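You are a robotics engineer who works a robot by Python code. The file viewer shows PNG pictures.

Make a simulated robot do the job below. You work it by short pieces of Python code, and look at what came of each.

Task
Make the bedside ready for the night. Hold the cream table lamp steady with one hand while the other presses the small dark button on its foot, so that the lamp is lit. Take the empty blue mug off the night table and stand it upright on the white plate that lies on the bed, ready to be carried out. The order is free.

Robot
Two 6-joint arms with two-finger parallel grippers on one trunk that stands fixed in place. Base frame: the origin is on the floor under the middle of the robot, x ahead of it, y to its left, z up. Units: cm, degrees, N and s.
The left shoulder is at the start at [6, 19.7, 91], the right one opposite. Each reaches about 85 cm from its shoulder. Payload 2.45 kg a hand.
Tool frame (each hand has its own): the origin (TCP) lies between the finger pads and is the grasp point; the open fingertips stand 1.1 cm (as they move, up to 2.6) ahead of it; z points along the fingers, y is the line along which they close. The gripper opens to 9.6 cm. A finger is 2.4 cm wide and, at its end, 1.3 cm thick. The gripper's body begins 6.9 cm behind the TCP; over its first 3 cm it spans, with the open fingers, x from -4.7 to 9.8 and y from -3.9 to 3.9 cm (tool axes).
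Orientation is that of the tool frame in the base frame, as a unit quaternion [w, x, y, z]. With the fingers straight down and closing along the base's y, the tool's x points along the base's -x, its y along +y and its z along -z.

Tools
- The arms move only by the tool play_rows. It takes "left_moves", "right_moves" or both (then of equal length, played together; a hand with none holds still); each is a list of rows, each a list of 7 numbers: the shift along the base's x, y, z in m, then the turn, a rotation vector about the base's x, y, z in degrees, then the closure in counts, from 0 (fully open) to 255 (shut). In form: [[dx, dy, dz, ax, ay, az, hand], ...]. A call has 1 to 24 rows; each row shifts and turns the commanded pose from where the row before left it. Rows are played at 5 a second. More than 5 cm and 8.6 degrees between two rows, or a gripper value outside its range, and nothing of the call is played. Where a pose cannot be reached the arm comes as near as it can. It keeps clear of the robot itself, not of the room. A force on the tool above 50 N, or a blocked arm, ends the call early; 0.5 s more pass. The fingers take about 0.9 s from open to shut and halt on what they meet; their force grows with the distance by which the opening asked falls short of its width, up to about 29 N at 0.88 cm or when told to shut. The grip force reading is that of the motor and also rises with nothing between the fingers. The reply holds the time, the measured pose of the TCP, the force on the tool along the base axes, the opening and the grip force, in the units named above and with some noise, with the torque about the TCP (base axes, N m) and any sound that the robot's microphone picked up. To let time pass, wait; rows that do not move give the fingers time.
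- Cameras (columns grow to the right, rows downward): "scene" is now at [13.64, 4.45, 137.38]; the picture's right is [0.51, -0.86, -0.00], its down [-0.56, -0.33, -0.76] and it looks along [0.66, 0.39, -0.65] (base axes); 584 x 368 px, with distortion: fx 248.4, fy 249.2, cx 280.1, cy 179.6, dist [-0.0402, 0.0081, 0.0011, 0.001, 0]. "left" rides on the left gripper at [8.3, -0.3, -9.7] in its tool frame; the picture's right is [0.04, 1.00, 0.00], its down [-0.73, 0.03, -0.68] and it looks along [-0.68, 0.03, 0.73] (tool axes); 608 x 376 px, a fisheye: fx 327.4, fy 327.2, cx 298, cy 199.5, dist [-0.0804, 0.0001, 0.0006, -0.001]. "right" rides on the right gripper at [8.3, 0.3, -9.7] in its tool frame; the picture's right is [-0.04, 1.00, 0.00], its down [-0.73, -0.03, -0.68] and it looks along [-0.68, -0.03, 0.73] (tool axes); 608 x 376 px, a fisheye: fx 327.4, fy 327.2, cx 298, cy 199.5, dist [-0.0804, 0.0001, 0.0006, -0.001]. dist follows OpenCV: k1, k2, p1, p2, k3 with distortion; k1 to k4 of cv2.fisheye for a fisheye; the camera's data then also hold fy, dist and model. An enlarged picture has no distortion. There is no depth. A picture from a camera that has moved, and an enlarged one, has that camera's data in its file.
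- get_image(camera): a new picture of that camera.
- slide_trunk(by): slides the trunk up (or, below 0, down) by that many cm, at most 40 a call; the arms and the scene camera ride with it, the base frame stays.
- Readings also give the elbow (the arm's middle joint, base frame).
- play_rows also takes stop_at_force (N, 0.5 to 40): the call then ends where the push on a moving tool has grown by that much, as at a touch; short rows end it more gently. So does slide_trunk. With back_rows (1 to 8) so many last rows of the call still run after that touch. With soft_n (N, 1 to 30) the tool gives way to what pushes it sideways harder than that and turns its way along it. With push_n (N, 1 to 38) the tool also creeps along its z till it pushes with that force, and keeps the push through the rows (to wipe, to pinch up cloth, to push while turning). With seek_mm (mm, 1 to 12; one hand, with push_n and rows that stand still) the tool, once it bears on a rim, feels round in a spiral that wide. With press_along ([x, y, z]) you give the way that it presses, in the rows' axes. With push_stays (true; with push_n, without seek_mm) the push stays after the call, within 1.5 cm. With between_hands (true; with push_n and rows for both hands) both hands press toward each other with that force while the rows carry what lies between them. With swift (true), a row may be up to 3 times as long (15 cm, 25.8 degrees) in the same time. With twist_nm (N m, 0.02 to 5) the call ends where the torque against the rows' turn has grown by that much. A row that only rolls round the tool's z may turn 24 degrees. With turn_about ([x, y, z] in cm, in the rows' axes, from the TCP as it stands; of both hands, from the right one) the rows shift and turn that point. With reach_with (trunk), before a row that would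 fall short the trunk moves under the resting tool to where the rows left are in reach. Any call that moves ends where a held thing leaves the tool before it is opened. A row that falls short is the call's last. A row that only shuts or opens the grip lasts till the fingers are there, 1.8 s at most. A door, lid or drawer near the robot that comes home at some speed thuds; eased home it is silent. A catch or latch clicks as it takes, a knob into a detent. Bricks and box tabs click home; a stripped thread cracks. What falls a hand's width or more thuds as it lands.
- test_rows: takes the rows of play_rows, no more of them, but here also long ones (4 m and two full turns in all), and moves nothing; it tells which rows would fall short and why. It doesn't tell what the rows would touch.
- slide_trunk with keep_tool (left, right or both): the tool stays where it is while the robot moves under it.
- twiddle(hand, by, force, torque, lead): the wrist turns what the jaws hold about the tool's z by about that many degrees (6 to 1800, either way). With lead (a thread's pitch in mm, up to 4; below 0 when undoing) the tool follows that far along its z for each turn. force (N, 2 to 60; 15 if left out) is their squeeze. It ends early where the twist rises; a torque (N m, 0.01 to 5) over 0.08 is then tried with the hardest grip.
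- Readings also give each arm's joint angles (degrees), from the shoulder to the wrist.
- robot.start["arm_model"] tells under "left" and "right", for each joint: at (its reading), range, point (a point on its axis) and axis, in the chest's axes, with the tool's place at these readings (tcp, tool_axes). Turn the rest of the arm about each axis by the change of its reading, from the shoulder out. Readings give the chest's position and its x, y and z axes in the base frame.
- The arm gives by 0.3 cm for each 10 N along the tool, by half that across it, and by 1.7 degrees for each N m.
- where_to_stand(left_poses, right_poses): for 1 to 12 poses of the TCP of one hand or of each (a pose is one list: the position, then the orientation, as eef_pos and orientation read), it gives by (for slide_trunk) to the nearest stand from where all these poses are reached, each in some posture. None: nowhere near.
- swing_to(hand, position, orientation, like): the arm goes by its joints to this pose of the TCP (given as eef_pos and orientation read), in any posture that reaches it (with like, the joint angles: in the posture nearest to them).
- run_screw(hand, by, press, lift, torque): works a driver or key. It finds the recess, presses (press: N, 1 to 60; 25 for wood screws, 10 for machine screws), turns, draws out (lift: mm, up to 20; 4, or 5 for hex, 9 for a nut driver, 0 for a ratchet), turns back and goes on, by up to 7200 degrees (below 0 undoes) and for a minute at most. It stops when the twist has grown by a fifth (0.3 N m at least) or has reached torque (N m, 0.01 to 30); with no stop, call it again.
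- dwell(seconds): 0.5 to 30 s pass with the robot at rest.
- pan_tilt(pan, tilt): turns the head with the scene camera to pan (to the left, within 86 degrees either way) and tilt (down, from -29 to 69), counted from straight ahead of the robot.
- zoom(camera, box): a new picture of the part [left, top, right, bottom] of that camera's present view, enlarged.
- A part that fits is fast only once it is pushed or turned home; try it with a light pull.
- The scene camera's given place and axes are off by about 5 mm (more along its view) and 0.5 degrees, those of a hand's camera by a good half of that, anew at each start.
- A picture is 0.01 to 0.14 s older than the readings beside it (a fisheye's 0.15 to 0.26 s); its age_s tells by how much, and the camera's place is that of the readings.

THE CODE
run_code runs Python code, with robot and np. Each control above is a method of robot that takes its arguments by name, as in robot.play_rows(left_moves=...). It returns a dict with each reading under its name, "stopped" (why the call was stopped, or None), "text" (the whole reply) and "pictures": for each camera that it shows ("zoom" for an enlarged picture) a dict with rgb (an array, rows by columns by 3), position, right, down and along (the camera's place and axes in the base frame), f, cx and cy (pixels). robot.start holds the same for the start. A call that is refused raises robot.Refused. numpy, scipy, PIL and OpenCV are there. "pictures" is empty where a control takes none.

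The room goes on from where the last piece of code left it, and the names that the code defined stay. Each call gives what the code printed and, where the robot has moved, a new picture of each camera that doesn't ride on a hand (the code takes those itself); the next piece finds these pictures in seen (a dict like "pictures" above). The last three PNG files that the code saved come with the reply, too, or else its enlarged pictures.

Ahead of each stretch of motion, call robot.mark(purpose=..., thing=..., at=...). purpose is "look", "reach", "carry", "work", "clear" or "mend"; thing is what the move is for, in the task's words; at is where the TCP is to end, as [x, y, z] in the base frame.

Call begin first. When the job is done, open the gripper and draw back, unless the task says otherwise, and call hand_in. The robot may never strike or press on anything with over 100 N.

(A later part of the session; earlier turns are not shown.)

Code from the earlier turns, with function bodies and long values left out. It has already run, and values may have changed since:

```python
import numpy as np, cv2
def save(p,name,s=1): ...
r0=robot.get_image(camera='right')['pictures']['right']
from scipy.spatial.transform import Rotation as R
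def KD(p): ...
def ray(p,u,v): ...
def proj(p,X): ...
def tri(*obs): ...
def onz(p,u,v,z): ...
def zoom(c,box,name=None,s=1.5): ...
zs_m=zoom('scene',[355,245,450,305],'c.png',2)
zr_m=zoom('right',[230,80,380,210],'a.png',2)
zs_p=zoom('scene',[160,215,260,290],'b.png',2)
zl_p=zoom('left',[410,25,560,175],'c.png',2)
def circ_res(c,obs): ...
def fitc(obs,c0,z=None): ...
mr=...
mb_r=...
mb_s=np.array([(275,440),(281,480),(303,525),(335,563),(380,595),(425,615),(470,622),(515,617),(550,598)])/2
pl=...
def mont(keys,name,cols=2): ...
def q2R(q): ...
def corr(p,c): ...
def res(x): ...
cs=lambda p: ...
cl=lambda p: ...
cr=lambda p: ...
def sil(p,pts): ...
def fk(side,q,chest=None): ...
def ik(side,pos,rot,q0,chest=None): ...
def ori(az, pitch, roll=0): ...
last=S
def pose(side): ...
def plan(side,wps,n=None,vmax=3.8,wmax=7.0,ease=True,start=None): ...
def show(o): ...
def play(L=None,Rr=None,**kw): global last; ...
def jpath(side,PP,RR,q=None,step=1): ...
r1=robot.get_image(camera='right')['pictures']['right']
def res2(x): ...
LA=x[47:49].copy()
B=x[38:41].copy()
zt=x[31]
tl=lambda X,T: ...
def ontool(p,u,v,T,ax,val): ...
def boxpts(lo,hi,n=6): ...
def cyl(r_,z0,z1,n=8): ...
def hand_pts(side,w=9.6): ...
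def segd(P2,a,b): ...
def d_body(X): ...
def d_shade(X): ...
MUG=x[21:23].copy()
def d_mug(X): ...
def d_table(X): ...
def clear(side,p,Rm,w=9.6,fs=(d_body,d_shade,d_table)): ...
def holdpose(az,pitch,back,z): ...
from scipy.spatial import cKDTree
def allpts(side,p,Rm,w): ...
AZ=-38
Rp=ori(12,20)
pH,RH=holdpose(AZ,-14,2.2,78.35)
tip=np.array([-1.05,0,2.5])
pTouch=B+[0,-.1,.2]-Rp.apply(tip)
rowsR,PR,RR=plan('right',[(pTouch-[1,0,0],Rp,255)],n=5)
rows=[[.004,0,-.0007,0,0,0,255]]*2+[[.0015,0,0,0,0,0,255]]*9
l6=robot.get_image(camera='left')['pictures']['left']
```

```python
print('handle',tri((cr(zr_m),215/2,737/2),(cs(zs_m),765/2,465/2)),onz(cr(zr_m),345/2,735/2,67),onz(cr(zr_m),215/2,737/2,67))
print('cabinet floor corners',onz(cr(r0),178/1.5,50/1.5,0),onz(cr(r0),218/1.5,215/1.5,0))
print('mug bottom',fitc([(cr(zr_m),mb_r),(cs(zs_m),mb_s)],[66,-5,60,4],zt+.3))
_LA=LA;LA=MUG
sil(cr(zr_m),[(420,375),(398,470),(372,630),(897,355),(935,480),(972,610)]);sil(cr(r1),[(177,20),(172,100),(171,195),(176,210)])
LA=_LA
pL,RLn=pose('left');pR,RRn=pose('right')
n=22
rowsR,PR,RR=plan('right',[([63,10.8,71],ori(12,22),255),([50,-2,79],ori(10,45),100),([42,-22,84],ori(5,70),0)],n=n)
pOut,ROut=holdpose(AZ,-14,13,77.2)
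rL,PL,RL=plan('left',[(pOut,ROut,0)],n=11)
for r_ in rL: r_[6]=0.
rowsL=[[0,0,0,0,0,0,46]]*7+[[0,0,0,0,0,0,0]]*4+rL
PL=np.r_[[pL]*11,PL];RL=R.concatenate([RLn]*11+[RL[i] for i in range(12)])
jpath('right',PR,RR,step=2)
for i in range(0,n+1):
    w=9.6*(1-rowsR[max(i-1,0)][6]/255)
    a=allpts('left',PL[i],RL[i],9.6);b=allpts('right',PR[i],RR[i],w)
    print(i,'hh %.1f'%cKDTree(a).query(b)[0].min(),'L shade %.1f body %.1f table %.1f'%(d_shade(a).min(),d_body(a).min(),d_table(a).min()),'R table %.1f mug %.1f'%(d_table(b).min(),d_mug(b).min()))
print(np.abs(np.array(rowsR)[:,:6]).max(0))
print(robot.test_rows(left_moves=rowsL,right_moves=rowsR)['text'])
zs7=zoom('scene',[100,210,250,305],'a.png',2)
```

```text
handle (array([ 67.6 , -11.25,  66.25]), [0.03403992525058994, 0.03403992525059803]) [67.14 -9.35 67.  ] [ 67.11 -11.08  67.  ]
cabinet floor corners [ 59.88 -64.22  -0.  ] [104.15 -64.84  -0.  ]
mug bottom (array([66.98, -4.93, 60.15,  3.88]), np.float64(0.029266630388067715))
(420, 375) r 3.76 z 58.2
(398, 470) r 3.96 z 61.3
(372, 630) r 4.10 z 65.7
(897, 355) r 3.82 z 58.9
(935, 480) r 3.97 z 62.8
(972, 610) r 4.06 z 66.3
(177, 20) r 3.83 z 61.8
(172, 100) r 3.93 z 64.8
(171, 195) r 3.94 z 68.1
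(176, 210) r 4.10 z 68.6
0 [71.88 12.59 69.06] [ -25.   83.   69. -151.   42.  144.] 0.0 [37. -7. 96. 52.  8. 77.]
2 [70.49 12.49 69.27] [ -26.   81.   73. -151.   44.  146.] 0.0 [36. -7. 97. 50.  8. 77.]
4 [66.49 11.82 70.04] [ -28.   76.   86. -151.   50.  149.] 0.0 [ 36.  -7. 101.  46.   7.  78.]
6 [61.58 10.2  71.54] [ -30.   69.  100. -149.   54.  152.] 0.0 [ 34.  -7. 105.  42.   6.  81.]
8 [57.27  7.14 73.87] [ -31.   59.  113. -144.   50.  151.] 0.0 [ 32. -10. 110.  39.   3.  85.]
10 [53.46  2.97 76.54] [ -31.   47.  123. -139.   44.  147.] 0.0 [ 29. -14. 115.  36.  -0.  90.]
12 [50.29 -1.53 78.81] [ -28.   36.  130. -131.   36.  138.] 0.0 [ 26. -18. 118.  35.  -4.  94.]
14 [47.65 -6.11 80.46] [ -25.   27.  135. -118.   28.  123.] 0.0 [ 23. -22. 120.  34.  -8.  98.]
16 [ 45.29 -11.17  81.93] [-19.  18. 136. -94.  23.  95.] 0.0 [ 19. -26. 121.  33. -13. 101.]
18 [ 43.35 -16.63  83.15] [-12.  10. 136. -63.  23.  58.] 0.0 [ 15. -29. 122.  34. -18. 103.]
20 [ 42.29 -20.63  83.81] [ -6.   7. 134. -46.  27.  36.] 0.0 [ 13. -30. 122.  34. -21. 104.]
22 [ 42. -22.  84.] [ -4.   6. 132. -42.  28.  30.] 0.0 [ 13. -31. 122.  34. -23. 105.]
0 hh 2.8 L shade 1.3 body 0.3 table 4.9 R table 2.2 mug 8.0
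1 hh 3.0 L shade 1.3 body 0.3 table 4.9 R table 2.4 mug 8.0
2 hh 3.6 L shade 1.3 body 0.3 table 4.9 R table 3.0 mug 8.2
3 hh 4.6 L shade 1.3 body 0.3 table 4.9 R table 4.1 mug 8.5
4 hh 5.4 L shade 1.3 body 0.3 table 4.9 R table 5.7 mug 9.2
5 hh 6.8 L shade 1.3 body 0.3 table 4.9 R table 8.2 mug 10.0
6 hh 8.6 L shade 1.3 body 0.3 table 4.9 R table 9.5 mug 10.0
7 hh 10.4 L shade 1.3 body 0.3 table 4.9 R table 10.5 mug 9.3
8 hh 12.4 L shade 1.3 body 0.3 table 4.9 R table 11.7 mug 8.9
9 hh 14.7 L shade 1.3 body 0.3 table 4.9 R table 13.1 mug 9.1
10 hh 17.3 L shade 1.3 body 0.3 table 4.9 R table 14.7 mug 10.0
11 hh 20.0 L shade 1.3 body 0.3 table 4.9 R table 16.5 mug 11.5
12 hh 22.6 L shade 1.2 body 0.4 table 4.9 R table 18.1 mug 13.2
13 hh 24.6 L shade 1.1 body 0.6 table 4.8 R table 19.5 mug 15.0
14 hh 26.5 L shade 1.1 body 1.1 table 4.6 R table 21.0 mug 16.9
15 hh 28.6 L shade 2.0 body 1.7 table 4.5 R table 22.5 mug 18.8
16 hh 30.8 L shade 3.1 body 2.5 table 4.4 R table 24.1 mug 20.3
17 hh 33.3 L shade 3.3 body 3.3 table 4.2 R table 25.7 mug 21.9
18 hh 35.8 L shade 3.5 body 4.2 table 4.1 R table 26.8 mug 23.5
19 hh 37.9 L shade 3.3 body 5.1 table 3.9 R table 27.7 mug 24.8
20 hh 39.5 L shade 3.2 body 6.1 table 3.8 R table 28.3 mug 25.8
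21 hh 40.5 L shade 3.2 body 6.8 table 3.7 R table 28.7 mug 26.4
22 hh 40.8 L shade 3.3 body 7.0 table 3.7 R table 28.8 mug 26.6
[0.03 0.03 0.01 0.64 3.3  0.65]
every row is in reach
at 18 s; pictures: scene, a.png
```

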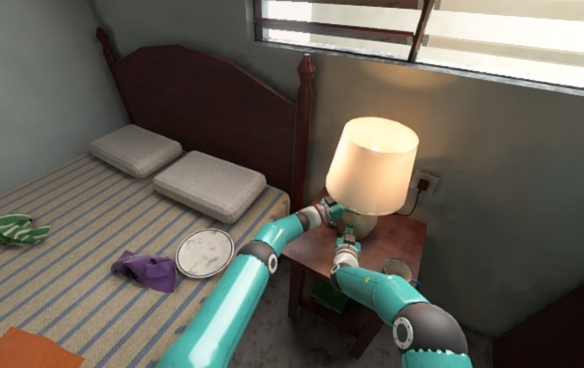

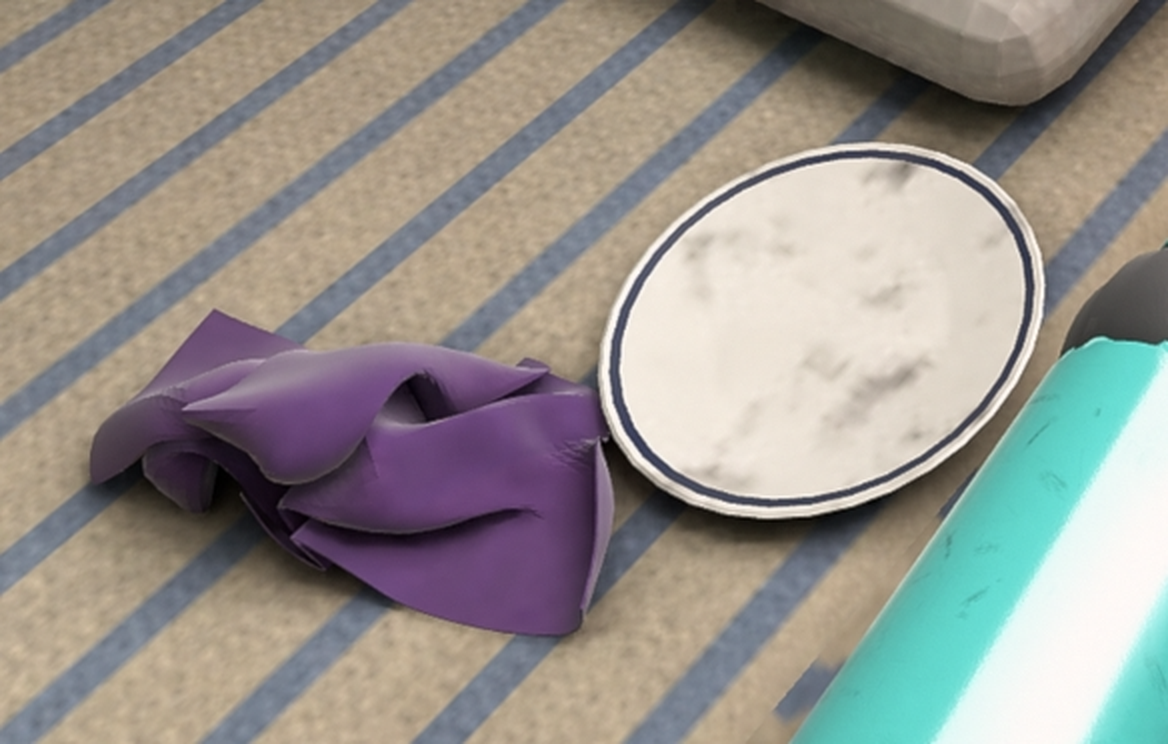

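```python
robot.mark(purpose='clear',thing='cream table lamp',at=[float(v) for v in pOut])
play(L=rowsL,Rr=rowsR)
zs8=zoom('scene',[290,105,460,305],'a.png',2)
Rm=ori(-52,55);pG=np.r_[MUG,66.0];pPG=pG-8*Rm.apply([0,0,1]);print(pG,pPG)
rowsL,PL,RL=plan('left',[([65,16,76.5],ori(-46,15),0),([62.5,4.5,76],ori(-52,45),0),(pPG,Rm,0)])
q=jpath('left',PL,RL)
b=allpts('right',*pose('right'),9.6)
for i in range(len(PL)):
    a=allpts('left',PL[i],RL[i],9.6)
    print(i,'hh %.1f'%cKDTree(a).query(b)[0].min(),'L shade %.1f body %.1f table %.1f mug %.1f'%(d_shade(a).min(),d_body(a).min(),d_table(a).min(),d_mug(a).min()))
print(ik('left',pG,Rm,q),clear('left',pG,Rm,8.1,(d_mug,d_table,d_shade)))
print(robot.test_rows(left_moves=rowsL+[[*((pG-pPG)/100),0,0,0,0]])['text'])
```

```text
stopped None t 22.2
left [72.81, 20.95, 77.19] az -37.7 pitch -14.1 F [-0.1, -0.7, -0.3] T [0.03, -0.01, 0.06] w 9.58 g 0.0 [21.9, 71.9, 0.0, 69.0, 113.3, 73.8, -160.5]
right [42.01, -22.12, 84.15] az 5.1 pitch 69.9 F [0.8, 0.0, 0.5] T [-0.01, 0.01, -0.02] w 9.34 g 0.0 [-4.0, 5.2, 0.0, 132.3, -41.0, 28.8, 29.6]
chest [0.03, 0.04, 90.81] {"left joints allow a turn about the tool's z of": [10.0, -330.0], "right joints allow a turn about the tool's z of": [140.0, -200.0]}
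[67.02 -4.94 66.  ] [64.2  -1.33 72.55]
0 [72.81 20.95 77.19] [  22.   72.   69.  114.   74. -160.] 0.0 [37. 34. 93. 56. 34. 72.]
1 [72.46 20.89 77.16] [  22.   71.   70.  113.   73. -161.] 0.0 [36. 34. 94. 55. 34. 72.]
2 [71.42 20.63 77.08] [  22.   68.   75.  111.   71. -162.] 0.0 [36. 34. 95. 54. 34. 73.]
3 [69.78 20.04 76.96] [  22.   64.   82.  109.   68. -163.] 0.0 [35. 35. 98. 53. 34. 75.]
4 [68.   19.07 76.81] [  22.   60.   88.  107.   63. -164.] 0.0 [ 34.  35. 100.  52.  34.  77.]
5 [66.51 17.9  76.68] [  20.   56.   93.  105.   58. -163.] 0.0 [ 34.  35. 102.  51.  33.  79.]
6 [65.36 16.58 76.55] [  18.   52.   96.  103.   52. -161.] 0.0 [ 33.  34. 104.  50.  32.  81.]
7 [64.56 15.09 76.44] [  16.   50.   98.  100.   45. -158.] 0.0 [ 33.  33. 106.  50.  30.  83.]
8 [63.84 13.11 76.37] [  12.   48.  100.   98.   38. -155.] 0.0 [ 32.  32. 108.  50.  28.  86.]
9 [63.23 10.75 76.31] [   8.   46.  101.   94.   31. -149.] 0.0 [ 32.  30. 109.  51.  25.  88.]
10 [62.77  8.18 76.22] [   3.   46.  100.   86.   24. -139.] 0.0 [ 32.  28. 110.  51.  22.  89.]
11 [62.52  5.55 76.08] [  -2.   46.   97.   69.   18. -118.] 0.0 [ 33.  26. 111.  52.  18.  91.]
12 [62.69  2.93 75.51] [ -6.  49.  93.  45.  16. -92.] 0.0 [ 33.  24. 110.  54.  15.  92.]
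13 [63.42  0.6  74.  ] [ -9.  53.  88.  26.  17. -70.] 0.0 [ 34.  21. 109.  55.  11.  91.]
14 [64.   -0.84 72.91] [-11.  56.  83.  15.  19. -58.] 0.0 [ 35.  20. 108.  56.   9.  91.]
15 [64.2  -1.33 72.55] [-12.  57.  82.  12.  19. -55.] 0.0 [ 35.  19. 107.  56.   9.  91.]
0 hh 40.8 L shade 3.3 body 7.0 table 3.6 mug 17.9
1 hh 40.6 L shade 3.3 body 7.1 table 3.7 mug 17.8
2 hh 39.9 L shade 3.4 body 7.3 table 4.1 mug 17.5
3 hh 38.5 L shade 3.7 body 7.8 table 4.7 mug 16.9
4 hh 36.9 L shade 4.0 body 8.3 table 5.6 mug 16.2
5 hh 35.2 L shade 4.2 body 8.5 table 6.7 mug 15.5
6 hh 33.6 L shade 4.5 body 8.6 table 8.1 mug 14.7
7 hh 31.9 L shade 4.7 body 8.6 table 9.7 mug 13.9
8 hh 29.8 L shade 4.4 body 8.6 table 11.3 mug 12.8
9 hh 27.5 L shade 3.9 body 8.7 table 13.0 mug 11.5
10 hh 25.1 L shade 3.7 body 9.1 table 14.3 mug 10.2
11 hh 22.8 L shade 3.7 body 9.7 table 14.6 mug 9.0
12 hh 20.9 L shade 3.9 body 10.2 table 14.0 mug 7.5
13 hh 20.0 L shade 4.7 body 10.1 table 12.5 mug 5.3
14 hh 19.8 L shade 5.6 body 10.1 table 11.5 mug 3.9
15 hh 19.7 L shade 5.9 body 10.2 table 11.1 mug 3.5
(array([-12.15,  71.11,   0.  ,  67.22,  11.19,  19.95, -53.38]), np.float64(3.8428909223840154e-14)) {'d_mug': [(0.0, 'pads'), (0.22, 'hinge'), (0.41, 'link')], 'd_table': [(4.06, 'pads')], 'd_shade': [(6.62, 'wrist')]}
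every row is in reach
at 22 s; pictures: scene, a.png
```

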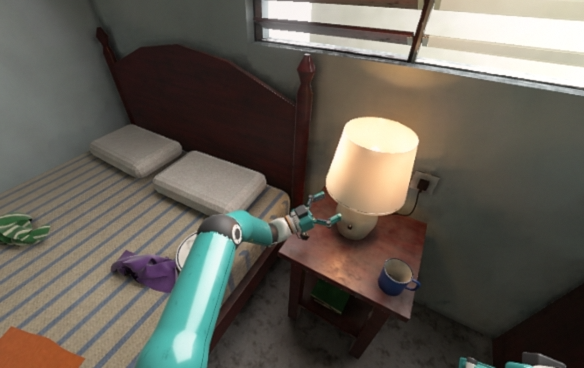

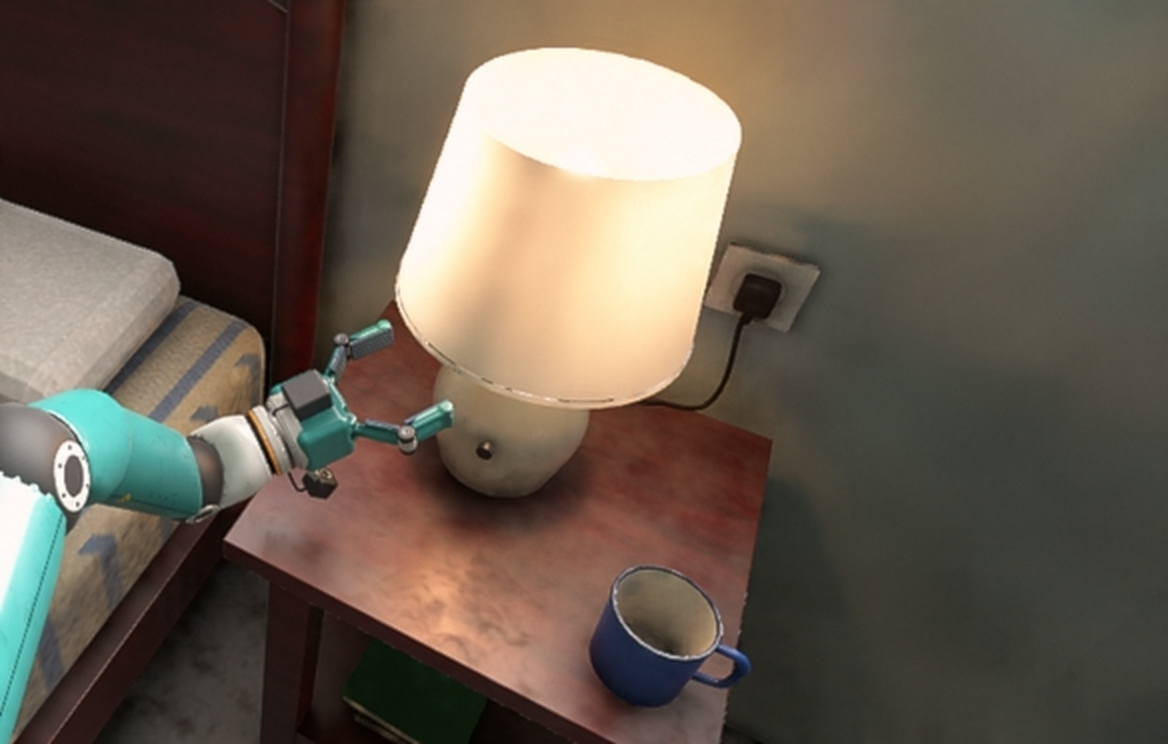

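```python
robot.mark(purpose='reach',thing='blue mug',at=[float(v) for v in pG])
play(L=rowsL)
zl9=zoom('left',[170,0,430,260],'a.png',2)
```

```text
stopped None t 25.7
left [64.22, -1.31, 72.44] az -52.4 pitch 55.1 F [-0.9, -0.5, 0.0] T [0.03, -0.01, -0.02] w 9.58 g 0.0 [-11.5, 57.1, 0.0, 81.8, 12.0, 19.7, -54.8]
right [42.0, -22.16, 84.12] az 4.7 pitch 69.9 F [0.3, -0.1, -0.2] T [0.02, 0.01, -0.01] w 9.34 g 0.0 [-4.0, 5.2, 0.0, 132.4, -41.2, 28.8, 29.8]
chest [0.04, 0.04, 90.81] {"left joints allow a turn about the tool's z of": [120.0, -230.0]}
at 26 s; pictures: scene, a.png
```

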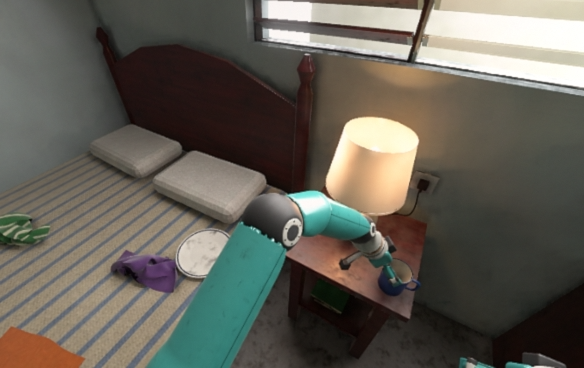

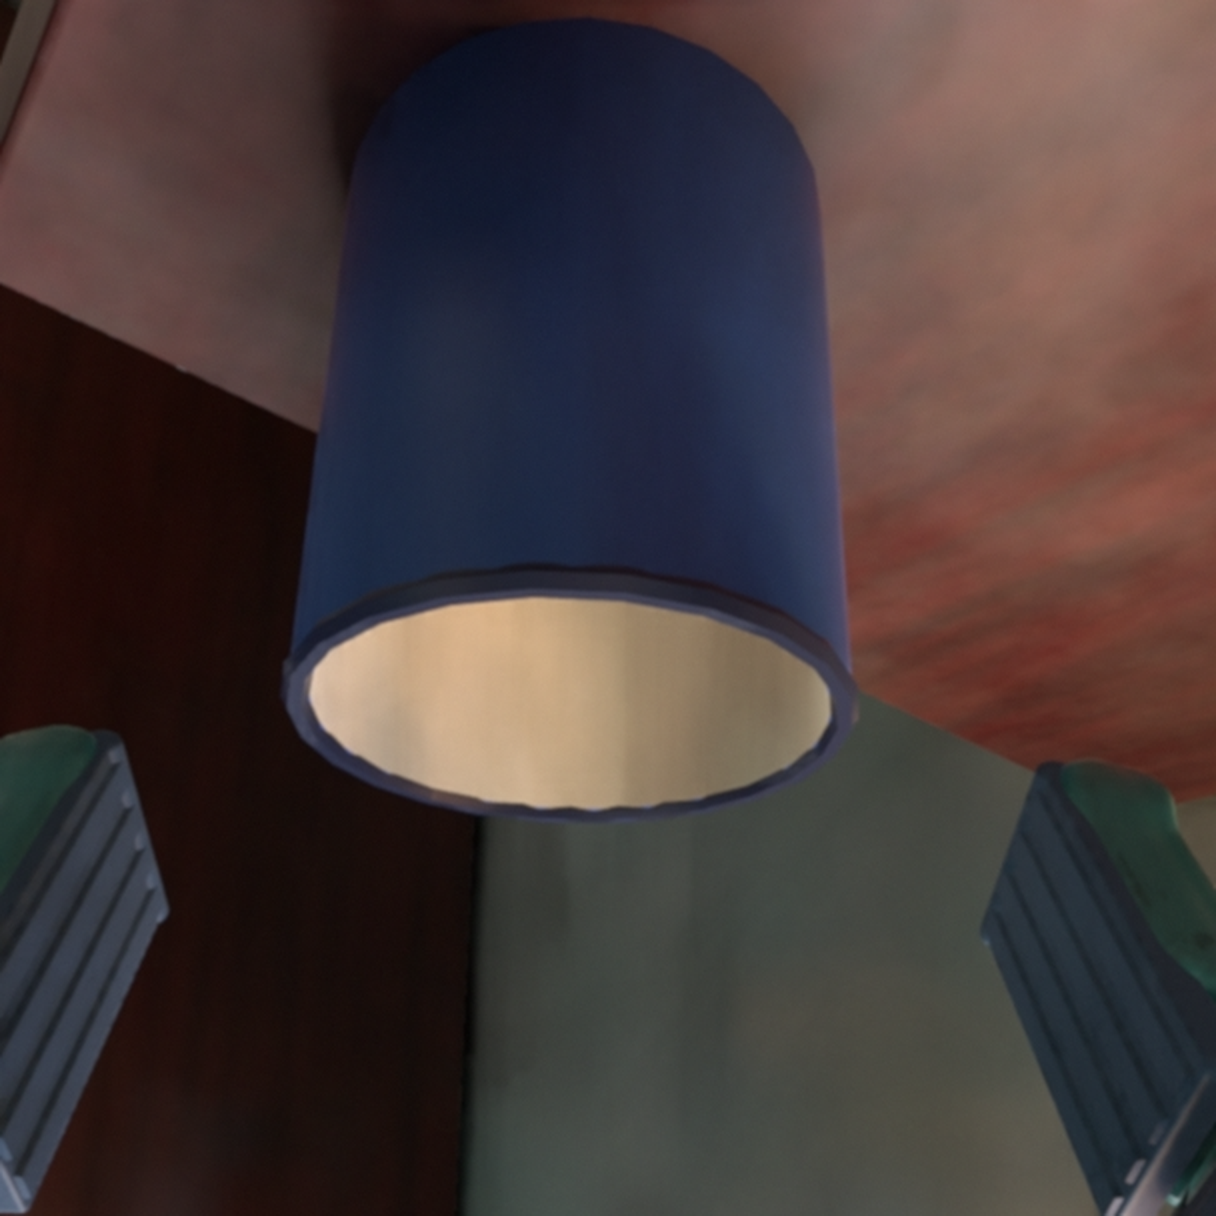

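```python
m9=np.array([(283,695),(300,735),(360,778),(460,810),(570,823),(690,815),(790,785),(845,742),(858,710),(800,640),(700,602),(570,587),(440,594),(345,625)])/2
print(fitc([(cl(zl9),m9),(cr(zr_m),mr)],[67,-5,68.7,4.2]))
print(fitc([(cl(zl9),m9)],[67,-5,68.7,4.2],68.68))
b9=np.array([(358,150),(388,100),(432,60),(485,32),(585,17),(650,28),(705,50),(755,85),(792,125),(812,168)])/2
print(fitc([(cl(zl9),b9),(cr(zr_m),mb_r)],[67,-5,60,4]))
```

```text
(array([67.06, -4.94, 68.64,  4.27]), np.float64(0.035286655678195104))
(array([66.97, -4.88, 68.68,  4.22]), np.float64(0.021224149501881555))
(array([67.04, -4.95, 59.97,  3.89]), np.float64(0.015591932239461589))
at 26 s; pictures: none, as the robot has not moved
```

```python
pG=np.array([66.92,-4.8,66.0])
rowsL,PL,RL=plan('left',[(pG,Rm,0)],n=7)
o=play(L=rowsL,stop_at_force=4)
if o['stopped'] is None:
    play(L=[[0,0,0,0,0,0,g] for g in (30,60,60)])
zl10=zoom('left',[100,0,500,376],'a.png',1.5)
zs10=zoom('scene',[345,240,440,300],'b.png',2)
```

```text
stopped None t 29.2
left [66.8, -4.76, 66.05] az -52.4 pitch 55.1 F [-0.1, 0.5, -0.5] T [-0.01, -0.01, -0.02] w 9.58 g 0.0 [-12.1, 70.4, 0.0, 68.1, 11.2, 20.0, -53.5]
right [42.01, -22.16, 84.11] az 4.7 pitch 69.9 F [-0.6, -0.2, -0.2] T [0.03, -0.02, 0.0] w 9.34 g 0.0 [-4.0, 5.2, 0.0, 132.4, -41.2, 28.8, 29.8]
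chest [0.05, 0.04, 90.81] {"left joints allow a turn about the tool's z of": [120.0, -220.0]}
stopped None t 30.8
left [66.85, -4.72, 66.1] az -52.5 pitch 55.3 F [-0.1, 1.1, 0.8] T [-0.04, 0.01, -0.02] w 8.11 g 22.6 [-12.1, 70.5, 0.0, 67.7, 11.1, 20.4, -53.3]
right [41.98, -22.15, 84.12] az 4.7 pitch 69.9 F [0.3, -0.1, -0.8] T [0.01, -0.01, 0.01] w 9.34 g 0.1 [-4.0, 5.2, 0.0, 132.4, -41.2, 28.8, 29.8]
chest [0.03, 0.05, 90.81] {'left_mean force': [-0.07, 0.28, 0.59], 'right_mean force': [-0.02, 0.11, -0.1], "left joints allow a turn about the tool's z of": [120.0, -220.0]}
at 31 s; pictures: scene, a.png, b.png
```

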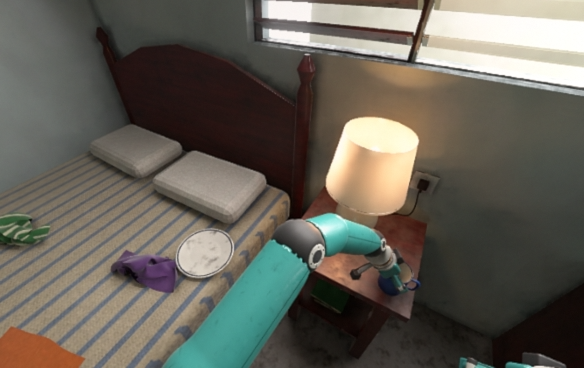

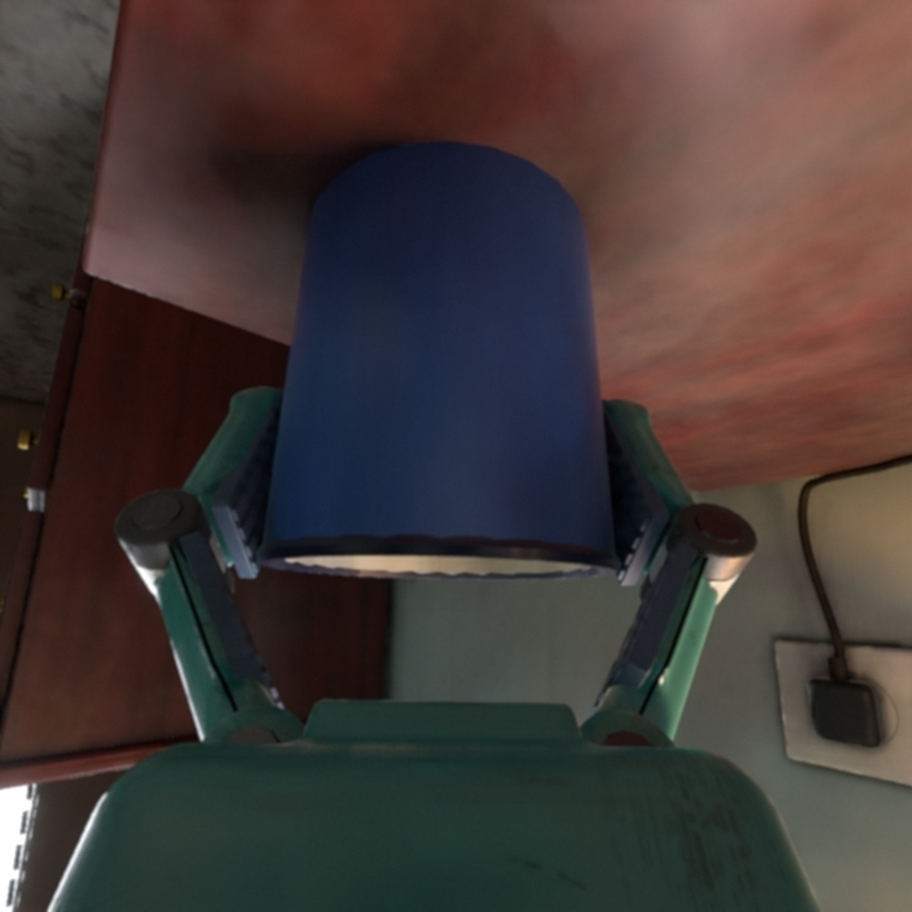

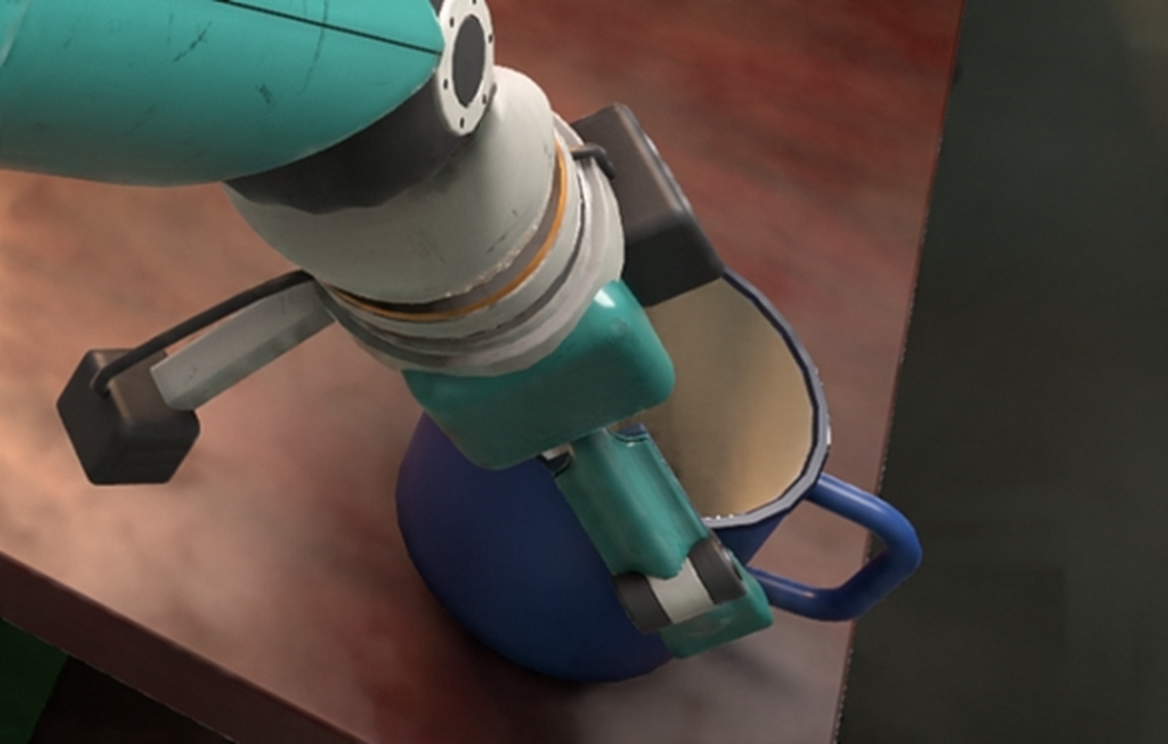

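```python
pg,Rg=pose('left');TG=(pg,Rg)
mug_t=tl(np.r_[MUG,zt],TG)
ps7=np.array([(598,375),(612,300),(655,243),(720,190),(800,153),(880,142),(960,160),(1020,210),(1044,285),(1025,365),(970,440),(890,497),(800,518),(720,512),(655,482),(612,432)])/2
PLT=fitc([(cs(zs7),ps7),(cl(zl_p),pl)],[48,59,54,11]);print(PLT);PLT=PLT[0]
print('plate spots',tri((cs(zs_p),620/2,325/2),(cl(zl_p),320/2,860/2)),tri((cs(zs_p),535/2,415/2),(cl(zl_p),370/2,745/2)))
print('cloth top',tri((cs(zs7),417/2,372/2),(cl(zl_p),1170/2,290/2)),'corner',tri((cs(zs7),598/2,440/2),(cl(zl_p),720/2,485/2)))
yaw=lambda d:R.from_euler('z',d,degrees=True)*Rg
Rpl=yaw(40)
pHov=np.r_[PLT[:2],56.0]-Rpl.apply(mug_t);print(pHov)
rowsL,PL,RL=plan('left',[(pg+[-.8,.4,4.5],Rg,60),([57.5,14,73],yaw(8),60),([50,47,70],yaw(32),60),(pHov,Rpl,60)],n=24)
q=jpath('left',PL,RL,step=2)
print(np.linalg.norm(np.array(rowsL)[:,:3],axis=1)*100)
print([round(float(d_shade(allpts('left',PL[i],RL[i],8.1)).min()),1) for i in range(len(PL))])
print(ik('left',pHov-[0,0,4],Rpl,q),'cam',pHov-[0,0,4]+Rpl.apply([10.4,0,-10.8]))
print(robot.test_rows(left_moves=rowsL+[[0,0,-.045,0,0,0,60]])['text'])
```

```text
(array([47.83, 58.85, 54.23, 11.08]), np.float64(0.08377068709143007))
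plate spots (array([51.06, 58.24, 52.47]), [0.14161290967605544, 0.14161290967604365]) (array([47.03, 59.46, 50.34]), [0.10814493036265066, 0.10814493036264702])
cloth top (array([32.47, 67.86, 60.06]), [1.1657651288598085, 1.1657651288597886]) corner (array([36.83, 62.81, 54.94]), [0.11137373106685529, 0.11137373106686241])
[47.55 58.91 62.25]
0 [66.85 -4.72 66.1 ] [-12.  71.  68.  11.  20. -53.] 0.0 [ 38.  16. 101.  59.   5.  84.]
2 [66.62 -4.66 68.03] [-13.  68.  69.  10.  21. -52.] 0.0 [ 38.  16. 102.  59.   5.  86.]
4 [65.57 -3.86 71.03] [-13.  63.  75.   9.  21. -49.] 0.0 [ 36.  17. 105.  58.   6.  89.]
6 [62.46  1.74 72.32] [ -9.  53.  90.  14.  14. -56.] 0.0 [ 34.  21. 109.  54.  11.  91.]
8 [58.79 10.33 72.94] [ -1.  43. 104.  31.  11. -78.] 0.0 [ 31.  27. 112.  50.  19.  91.]
10 [56.34 17.88 72.95] [  8.  37. 110.  44.  11. -96.] 0.0 [ 29.  31. 113.  47.  26.  91.]
12 [54.44 25.42 72.62] [  18.   33.  113.   51.   13. -106.] 0.0 [ 26.  35. 113.  44.  33.  91.]
14 [52.8  33.08 71.98] [  28.   32.  111.   51.   16. -110.] 0.0 [ 24.  38. 113.  42.  40.  90.]
16 [51.31 40.57 71.07] [  37.   32.  107.   49.   21. -110.] 0.0 [ 23.  40. 112.  40.  46.  89.]
18 [49.87 47.59 69.87] [  44.   34.  100.   46.   25. -109.] 0.0 [ 22.  43. 110.  38.  52.  88.]
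20 [48.57 53.83 66.52] [  51.   41.   91.   46.   28. -110.] 0.0 [ 21.  46. 106.  36.  57.  85.]
22 [47.8  57.66 63.34] [  55.   46.   83.   46.   30. -110.] 0.0 [ 21.  47. 103.  36.  61.  82.]
24 [47.55 58.91 62.25] [  56.   49.   80.   46.   31. -110.] 0.0 [ 21.  48. 102.  35.  62.  80.]
[0.47 1.48 2.1  1.31 2.58 3.97 4.65 4.71 4.15 3.79 3.87 3.92 3.94 3.93
 3.88 3.81 3.7  3.56 3.62 3.61 2.93 2.11 1.26 0.42]
[6.6, 6.6, 6.8, 6.9, 7.2, 7.3, 7.1, 7.5, 8.8, 10.8, 12.9, 15.5, 18.3, 21.1, 23.7, 25.9, 28.2, 30.7, 33.3, 36.2, 39.1, 41.3, 43.0, 44.0, 44.3]
(array([  56.58,   54.14,    0.  ,   76.78,   48.95,   29.55, -113.94]), np.float64(7.04218353470428e-14)) cam [33.18 61.99 61.21]
Traceback (most recent call last):
  File "code30", line 16, in <module>
    print(robot.test_rows(left_moves=rowsL+[[0,0,-.045,0,0,0,60]])['text'])
          ~~~~~~~~~~~~~~~^^^^^^^^^^^^^^^^^^^^^^^^^^^^^^^^^^^^^^^^^
Refused: the rows must be a list of 1 to 24 entries
at 31 s; pictures: none, as the robot has not moved
```

```python
Rpl=yaw(53)
pHov=np.r_[PLT[:2],56.0]-Rpl.apply(mug_t);print(pHov)
rowsL,PL,RL=plan('left',[(pg+[-.8,.4,4.5],Rg,60),([57.5,14,73],yaw(6),60),([50,47,70],yaw(36),60),(pHov,Rpl,60)],n=24)
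q=jpath('left',PL,RL,step=2)
print(ik('left',pHov-[0,0,4],Rpl,q),'cam',pHov-[0,0,4]+Rpl.apply([10.4,0,-10.8]))
print(robot.test_rows(left_moves=rowsL)['text'])
```

```text
[47.55 58.85 62.25]
0 [66.85 -4.72 66.1 ] [-12.  71.  68.  11.  20. -53.] 0.0 [ 38.  16. 101.  59.   5.  84.]
2 [66.62 -4.66 68.03] [-13.  68.  69.  10.  21. -52.] 0.0 [ 38.  16. 102.  59.   5.  86.]
4 [65.57 -3.86 71.02] [-13.  63.  75.   9.  21. -50.] 0.0 [ 36.  17. 105.  58.   6.  89.]
6 [62.46  1.73 72.32] [ -9.  53.  90.  15.  15. -58.] 0.0 [ 34.  21. 109.  54.  11.  91.]
8 [58.8  10.32 72.93] [ -0.  43. 103.  31.  13. -80.] 0.0 [ 32.  27. 112.  50.  20.  91.]
10 [56.35 17.86 72.95] [  9.  37. 110.  43.  12. -96.] 0.0 [ 29.  31. 113.  47.  26.  91.]
12 [54.45 25.4  72.62] [  18.   33.  113.   51.   13. -106.] 0.0 [ 26.  35. 113.  44.  33.  91.]
14 [52.81 33.06 71.99] [  27.   31.  112.   53.   15. -111.] 0.0 [ 24.  38. 113.  42.  39.  90.]
16 [51.32 40.54 71.07] [  36.   32.  108.   52.   18. -111.] 0.0 [ 23.  40. 112.  40.  45.  89.]
18 [49.88 47.55 69.88] [  44.   34.  102.   51.   21. -110.] 0.0 [ 21.  43. 110.  38.  51.  88.]
20 [48.57 53.78 66.53] [  50.   39.   96.   56.   20. -112.] 0.0 [ 21.  45. 107.  36.  55.  85.]
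22 [47.8  57.6  63.34] [  53.   44.   90.   60.   20. -113.] 0.0 [ 21.  47. 104.  35.  58.  82.]
24 [47.55 58.85 62.25] [  54.   46.   88.   61.   20. -113.] 0.0 [ 21.  47. 103.  35.  59.  80.]
(array([  55.16,   51.65,    0.  ,   84.87,   67.82,   19.09, -121.31]), np.float64(2.8766660662692185e-14)) cam [32.85 58.62 61.21]
every row is in reach
at 31 s; pictures: scene
```

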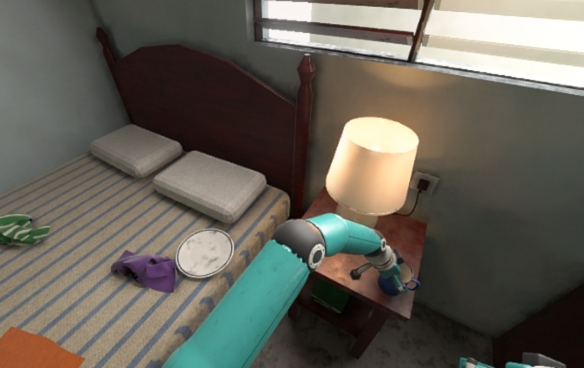

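```python
robot.mark(purpose='carry',thing='blue mug',at=[float(pHov[0]),float(pHov[1]),58.7])
play(L=rowsL)
zl11=zoom('left',[100,0,500,376],'a.png',2)
zs11=zoom('scene',[140,195,270,290],'b.png',2)
```

```text
stopped None t 36.0
left [47.62, 58.9, 62.11] az 1.0 pitch 55.0 F [0.2, 0.4, -1.7] T [-0.01, 0.01, -0.01] w 8.18 g 22.8 [54.3, 45.9, 0.0, 88.2, 62.8, 19.5, -115.3]
right [41.99, -22.15, 84.13] az 4.7 pitch 69.9 F [0.0, -1.0, 0.9] T [-0.02, -0.05, 0.0] w 9.34 g 0.0 [-4.0, 5.2, 0.0, 132.4, -41.2, 28.8, 29.7]
chest [0.03, 0.06, 90.81] {"left joints allow a turn about the tool's z of": [60.0, -290.0]}
at 36 s; pictures: scene, a.png, b.png
```

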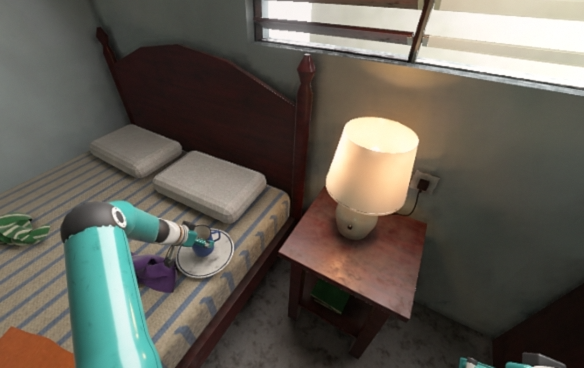

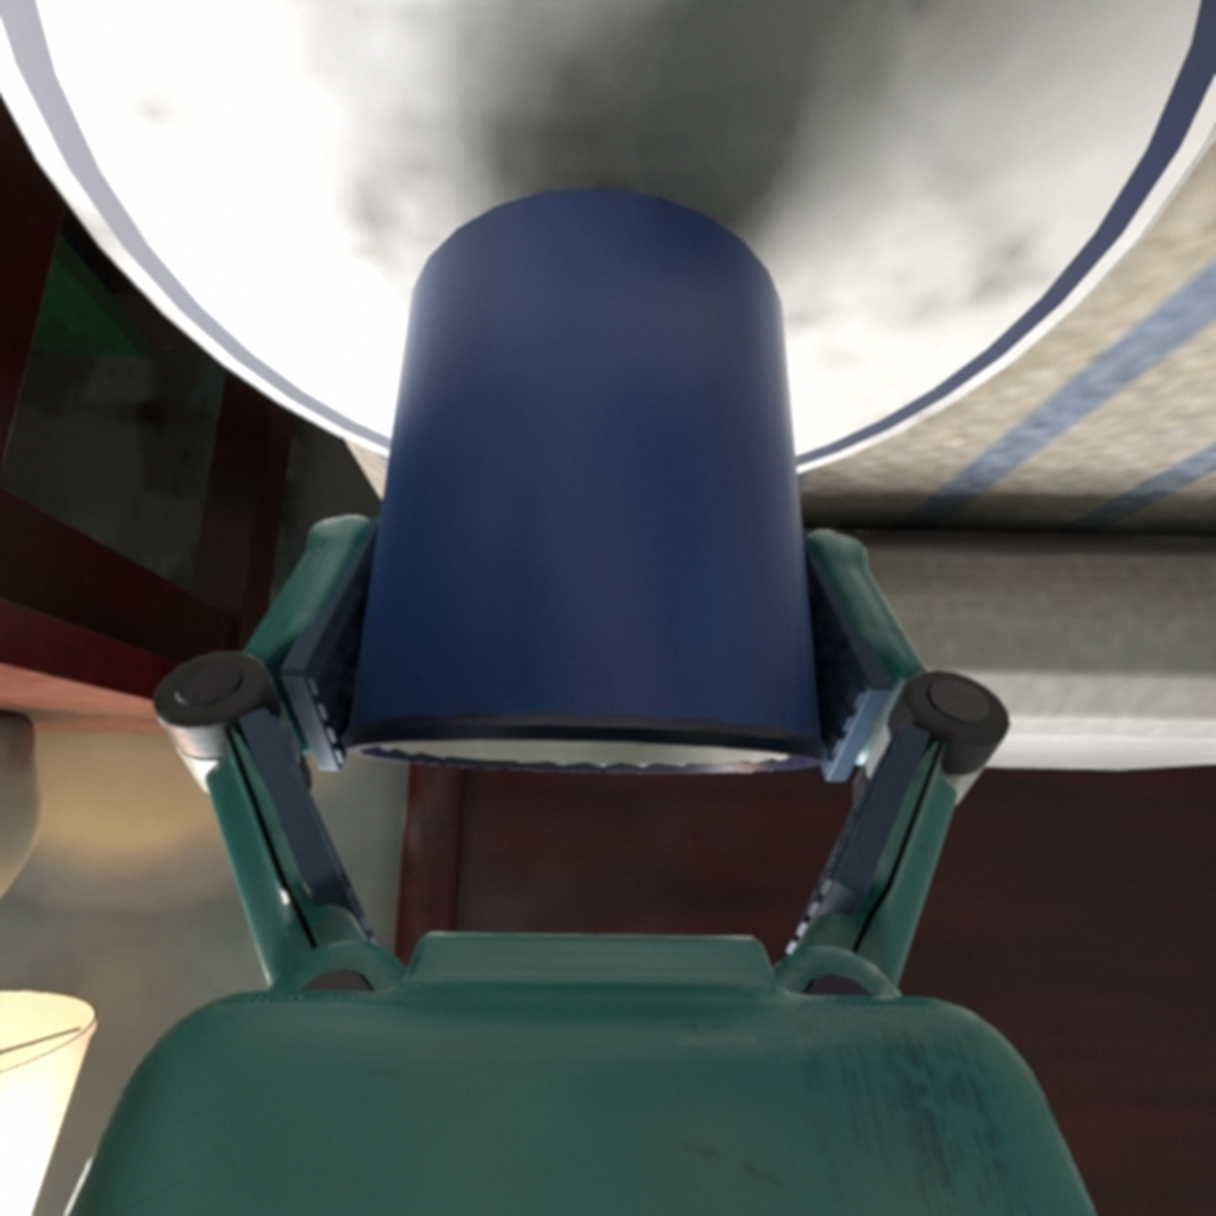

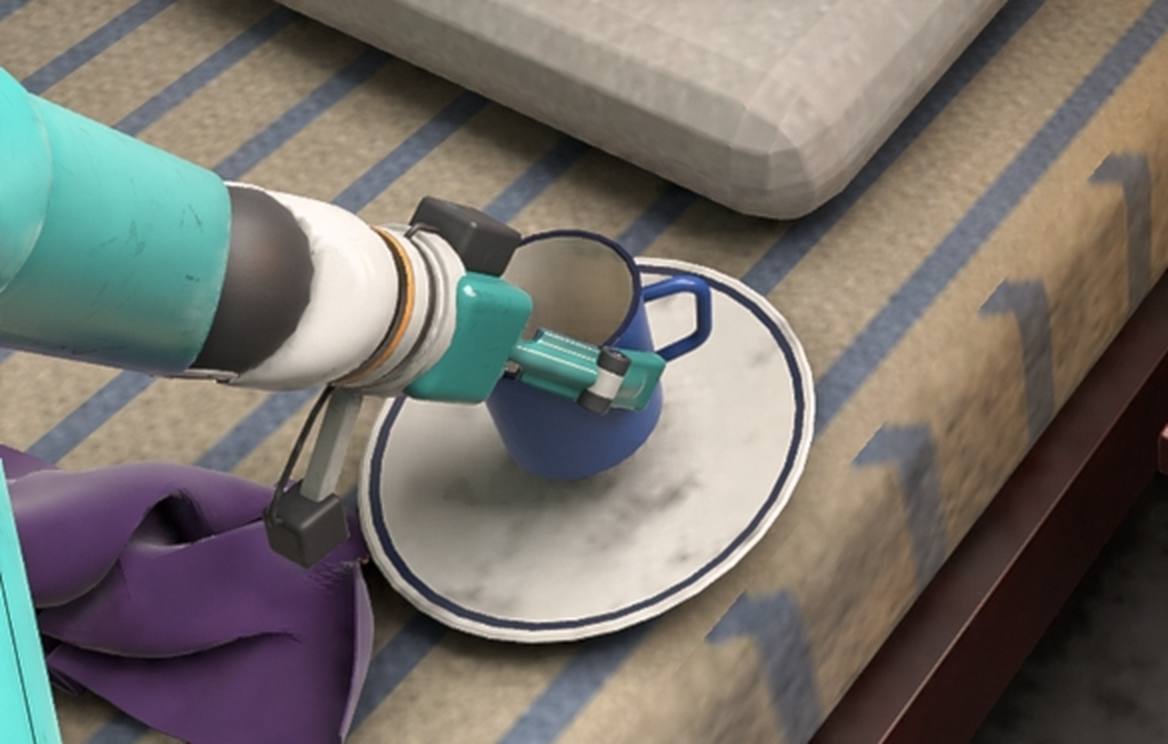

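```python
p11=np.array([(2,98),(65,205),(150,305),(240,380),(345,440),(810,473),(900,432),(1000,372),(1090,295),(1160,210),(1214,130)])/2
f=fitc([(cs(zs7),ps7),(cl(zl_p),pl),(cl(zl11),p11)],[48,59,54,11]);print(f)
assert f[1]<.3 and np.linalg.norm(f[0][:2]-PLT[:2])<1.5
PLT=f[0]
pn,Rn=pose('left');d=PLT[:2]-(pn+Rn.apply(mug_t))[:2];print(d)
rows=[[d[0]/400,d[1]/400,-.005,0,0,0,60]]*4+[[0,0,-.002,0,0,0,60]]*17
play(L=[[float(v) for v in r_] for r_ in rows],stop_at_force=3)
zl12=zoom('left',[100,0,500,376],'a.png',1.5)
zs12=zoom('scene',[160,215,260,290],'b.png',2)
```

```text
(array([47.99, 59.1 , 53.88, 11.14]), np.float64(0.09283327083811498))
[0.05 0.18]
stopped stopped in row 13 (left hand): the force on the tool changed by as much as was asked; the commanded pose now lies on the row's line, as far along as the tool got t 39.1
left [47.69, 58.96, 58.86] az 0.9 pitch 54.8 F [-0.2, 0.9, 1.0] T [-0.09, -0.03, 0.0] w 8.11 g 22.9 [55.1, 50.6, 0.0, 85.4, 68.0, 19.3, -121.3]
right [41.96, -22.15, 84.12] az 4.7 pitch 69.9 F [0.3, 0.8, 0.2] T [-0.01, 0.0, 0.01] w 9.34 g 0.1 [-4.0, 5.2, 0.0, 132.4, -41.2, 28.8, 29.8]
chest [0.01, 0.05, 90.81] {"left joints allow a turn about the tool's z of": [50.0, -290.0], 'stopped in row 13 (left hand)': "the force on the tool changed by as much as was asked; the commanded pose now lies on the row's line, as far along as the tool got"}
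at 39 s; pictures: scene, a.png, b.png
```

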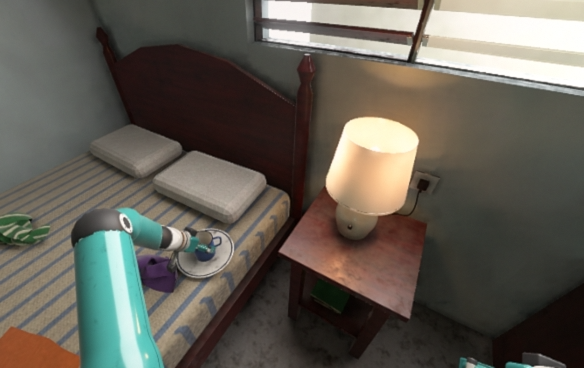

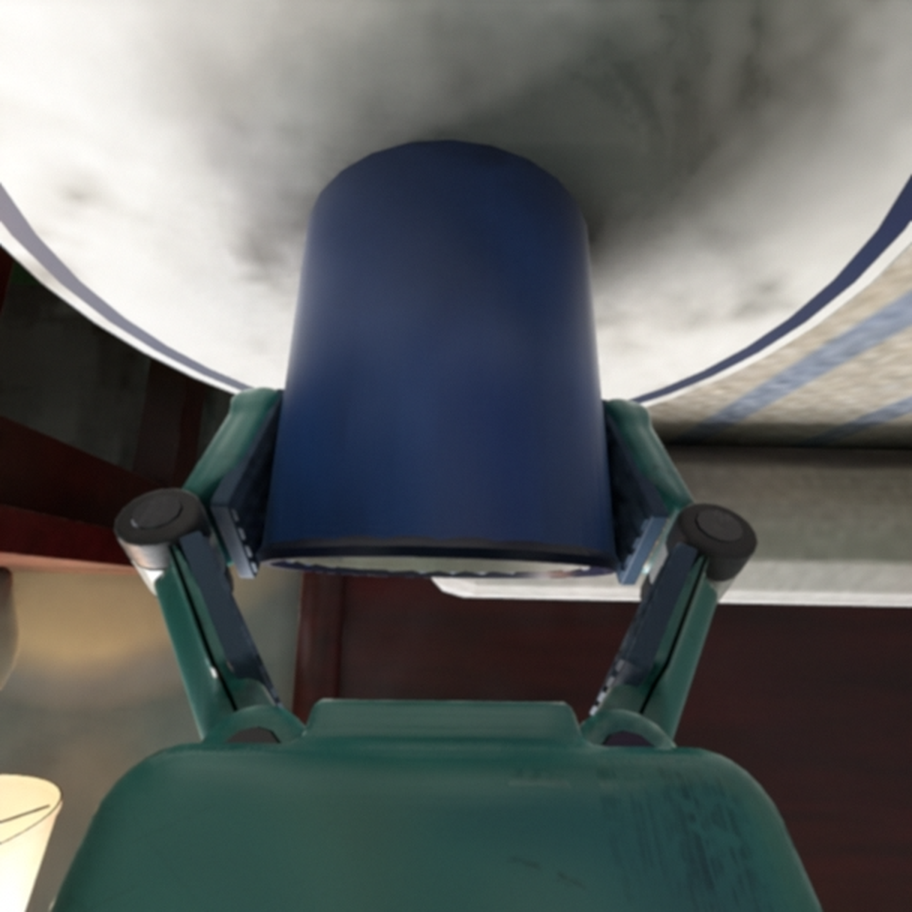

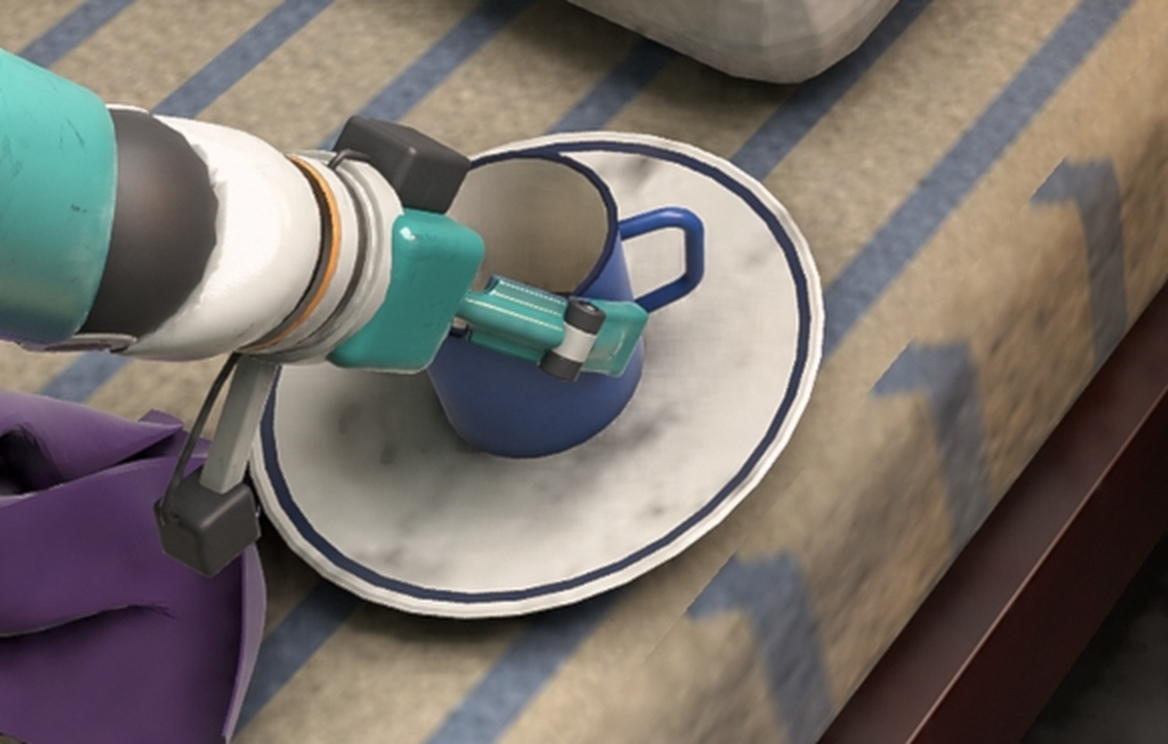

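```python
pn,Rn=pose('left');zd=Rn.apply([0,0,1])
pEnd=pn-8*zd+[-2,0,9]
robot.mark(purpose='clear',thing='blue mug',at=[float(v) for v in pEnd])
rL,PL,RL=plan('left',[(pn-8*zd,Rn,0),(pEnd,Rn,0)],n=10)
for r_ in rL: r_[6]=0.
rows=[[0,0,0,0,0,0,g] for g in (35,0,0)]+rL
print(robot.test_rows(left_moves=rows)['text'])
play(L=rows)
zs13=zoom('scene',[160,215,260,290],'a.png',2)
l13=robot.get_image(camera='left')['pictures']['left'];save(l13,'b.png',1.5)
zs14=zoom('scene',[290,105,460,245],'c.png',2)
```

```text
every row is in reach
stopped None t 42.4
left [41.04, 58.82, 74.43] az 0.9 pitch 54.8 F [0.1, 0.4, 0.9] T [0.0, -0.02, 0.03] w 9.55 g 0.1 [58.2, 24.7, 0.0, 101.4, 48.8, 26.6, -102.8]
right [41.97, -22.15, 84.13] az 4.7 pitch 69.9 F [-0.8, -0.2, 0.6] T [-0.02, -0.02, -0.03] w 9.34 g 0.1 [-4.0, 5.2, 0.0, 132.4, -41.2, 28.8, 29.8]
chest [0.02, 0.06, 90.81] {"left joints allow a turn about the tool's z of": [70.0, -270.0]}
at 42 s; pictures: scene, a.png, b.png, c.png
```

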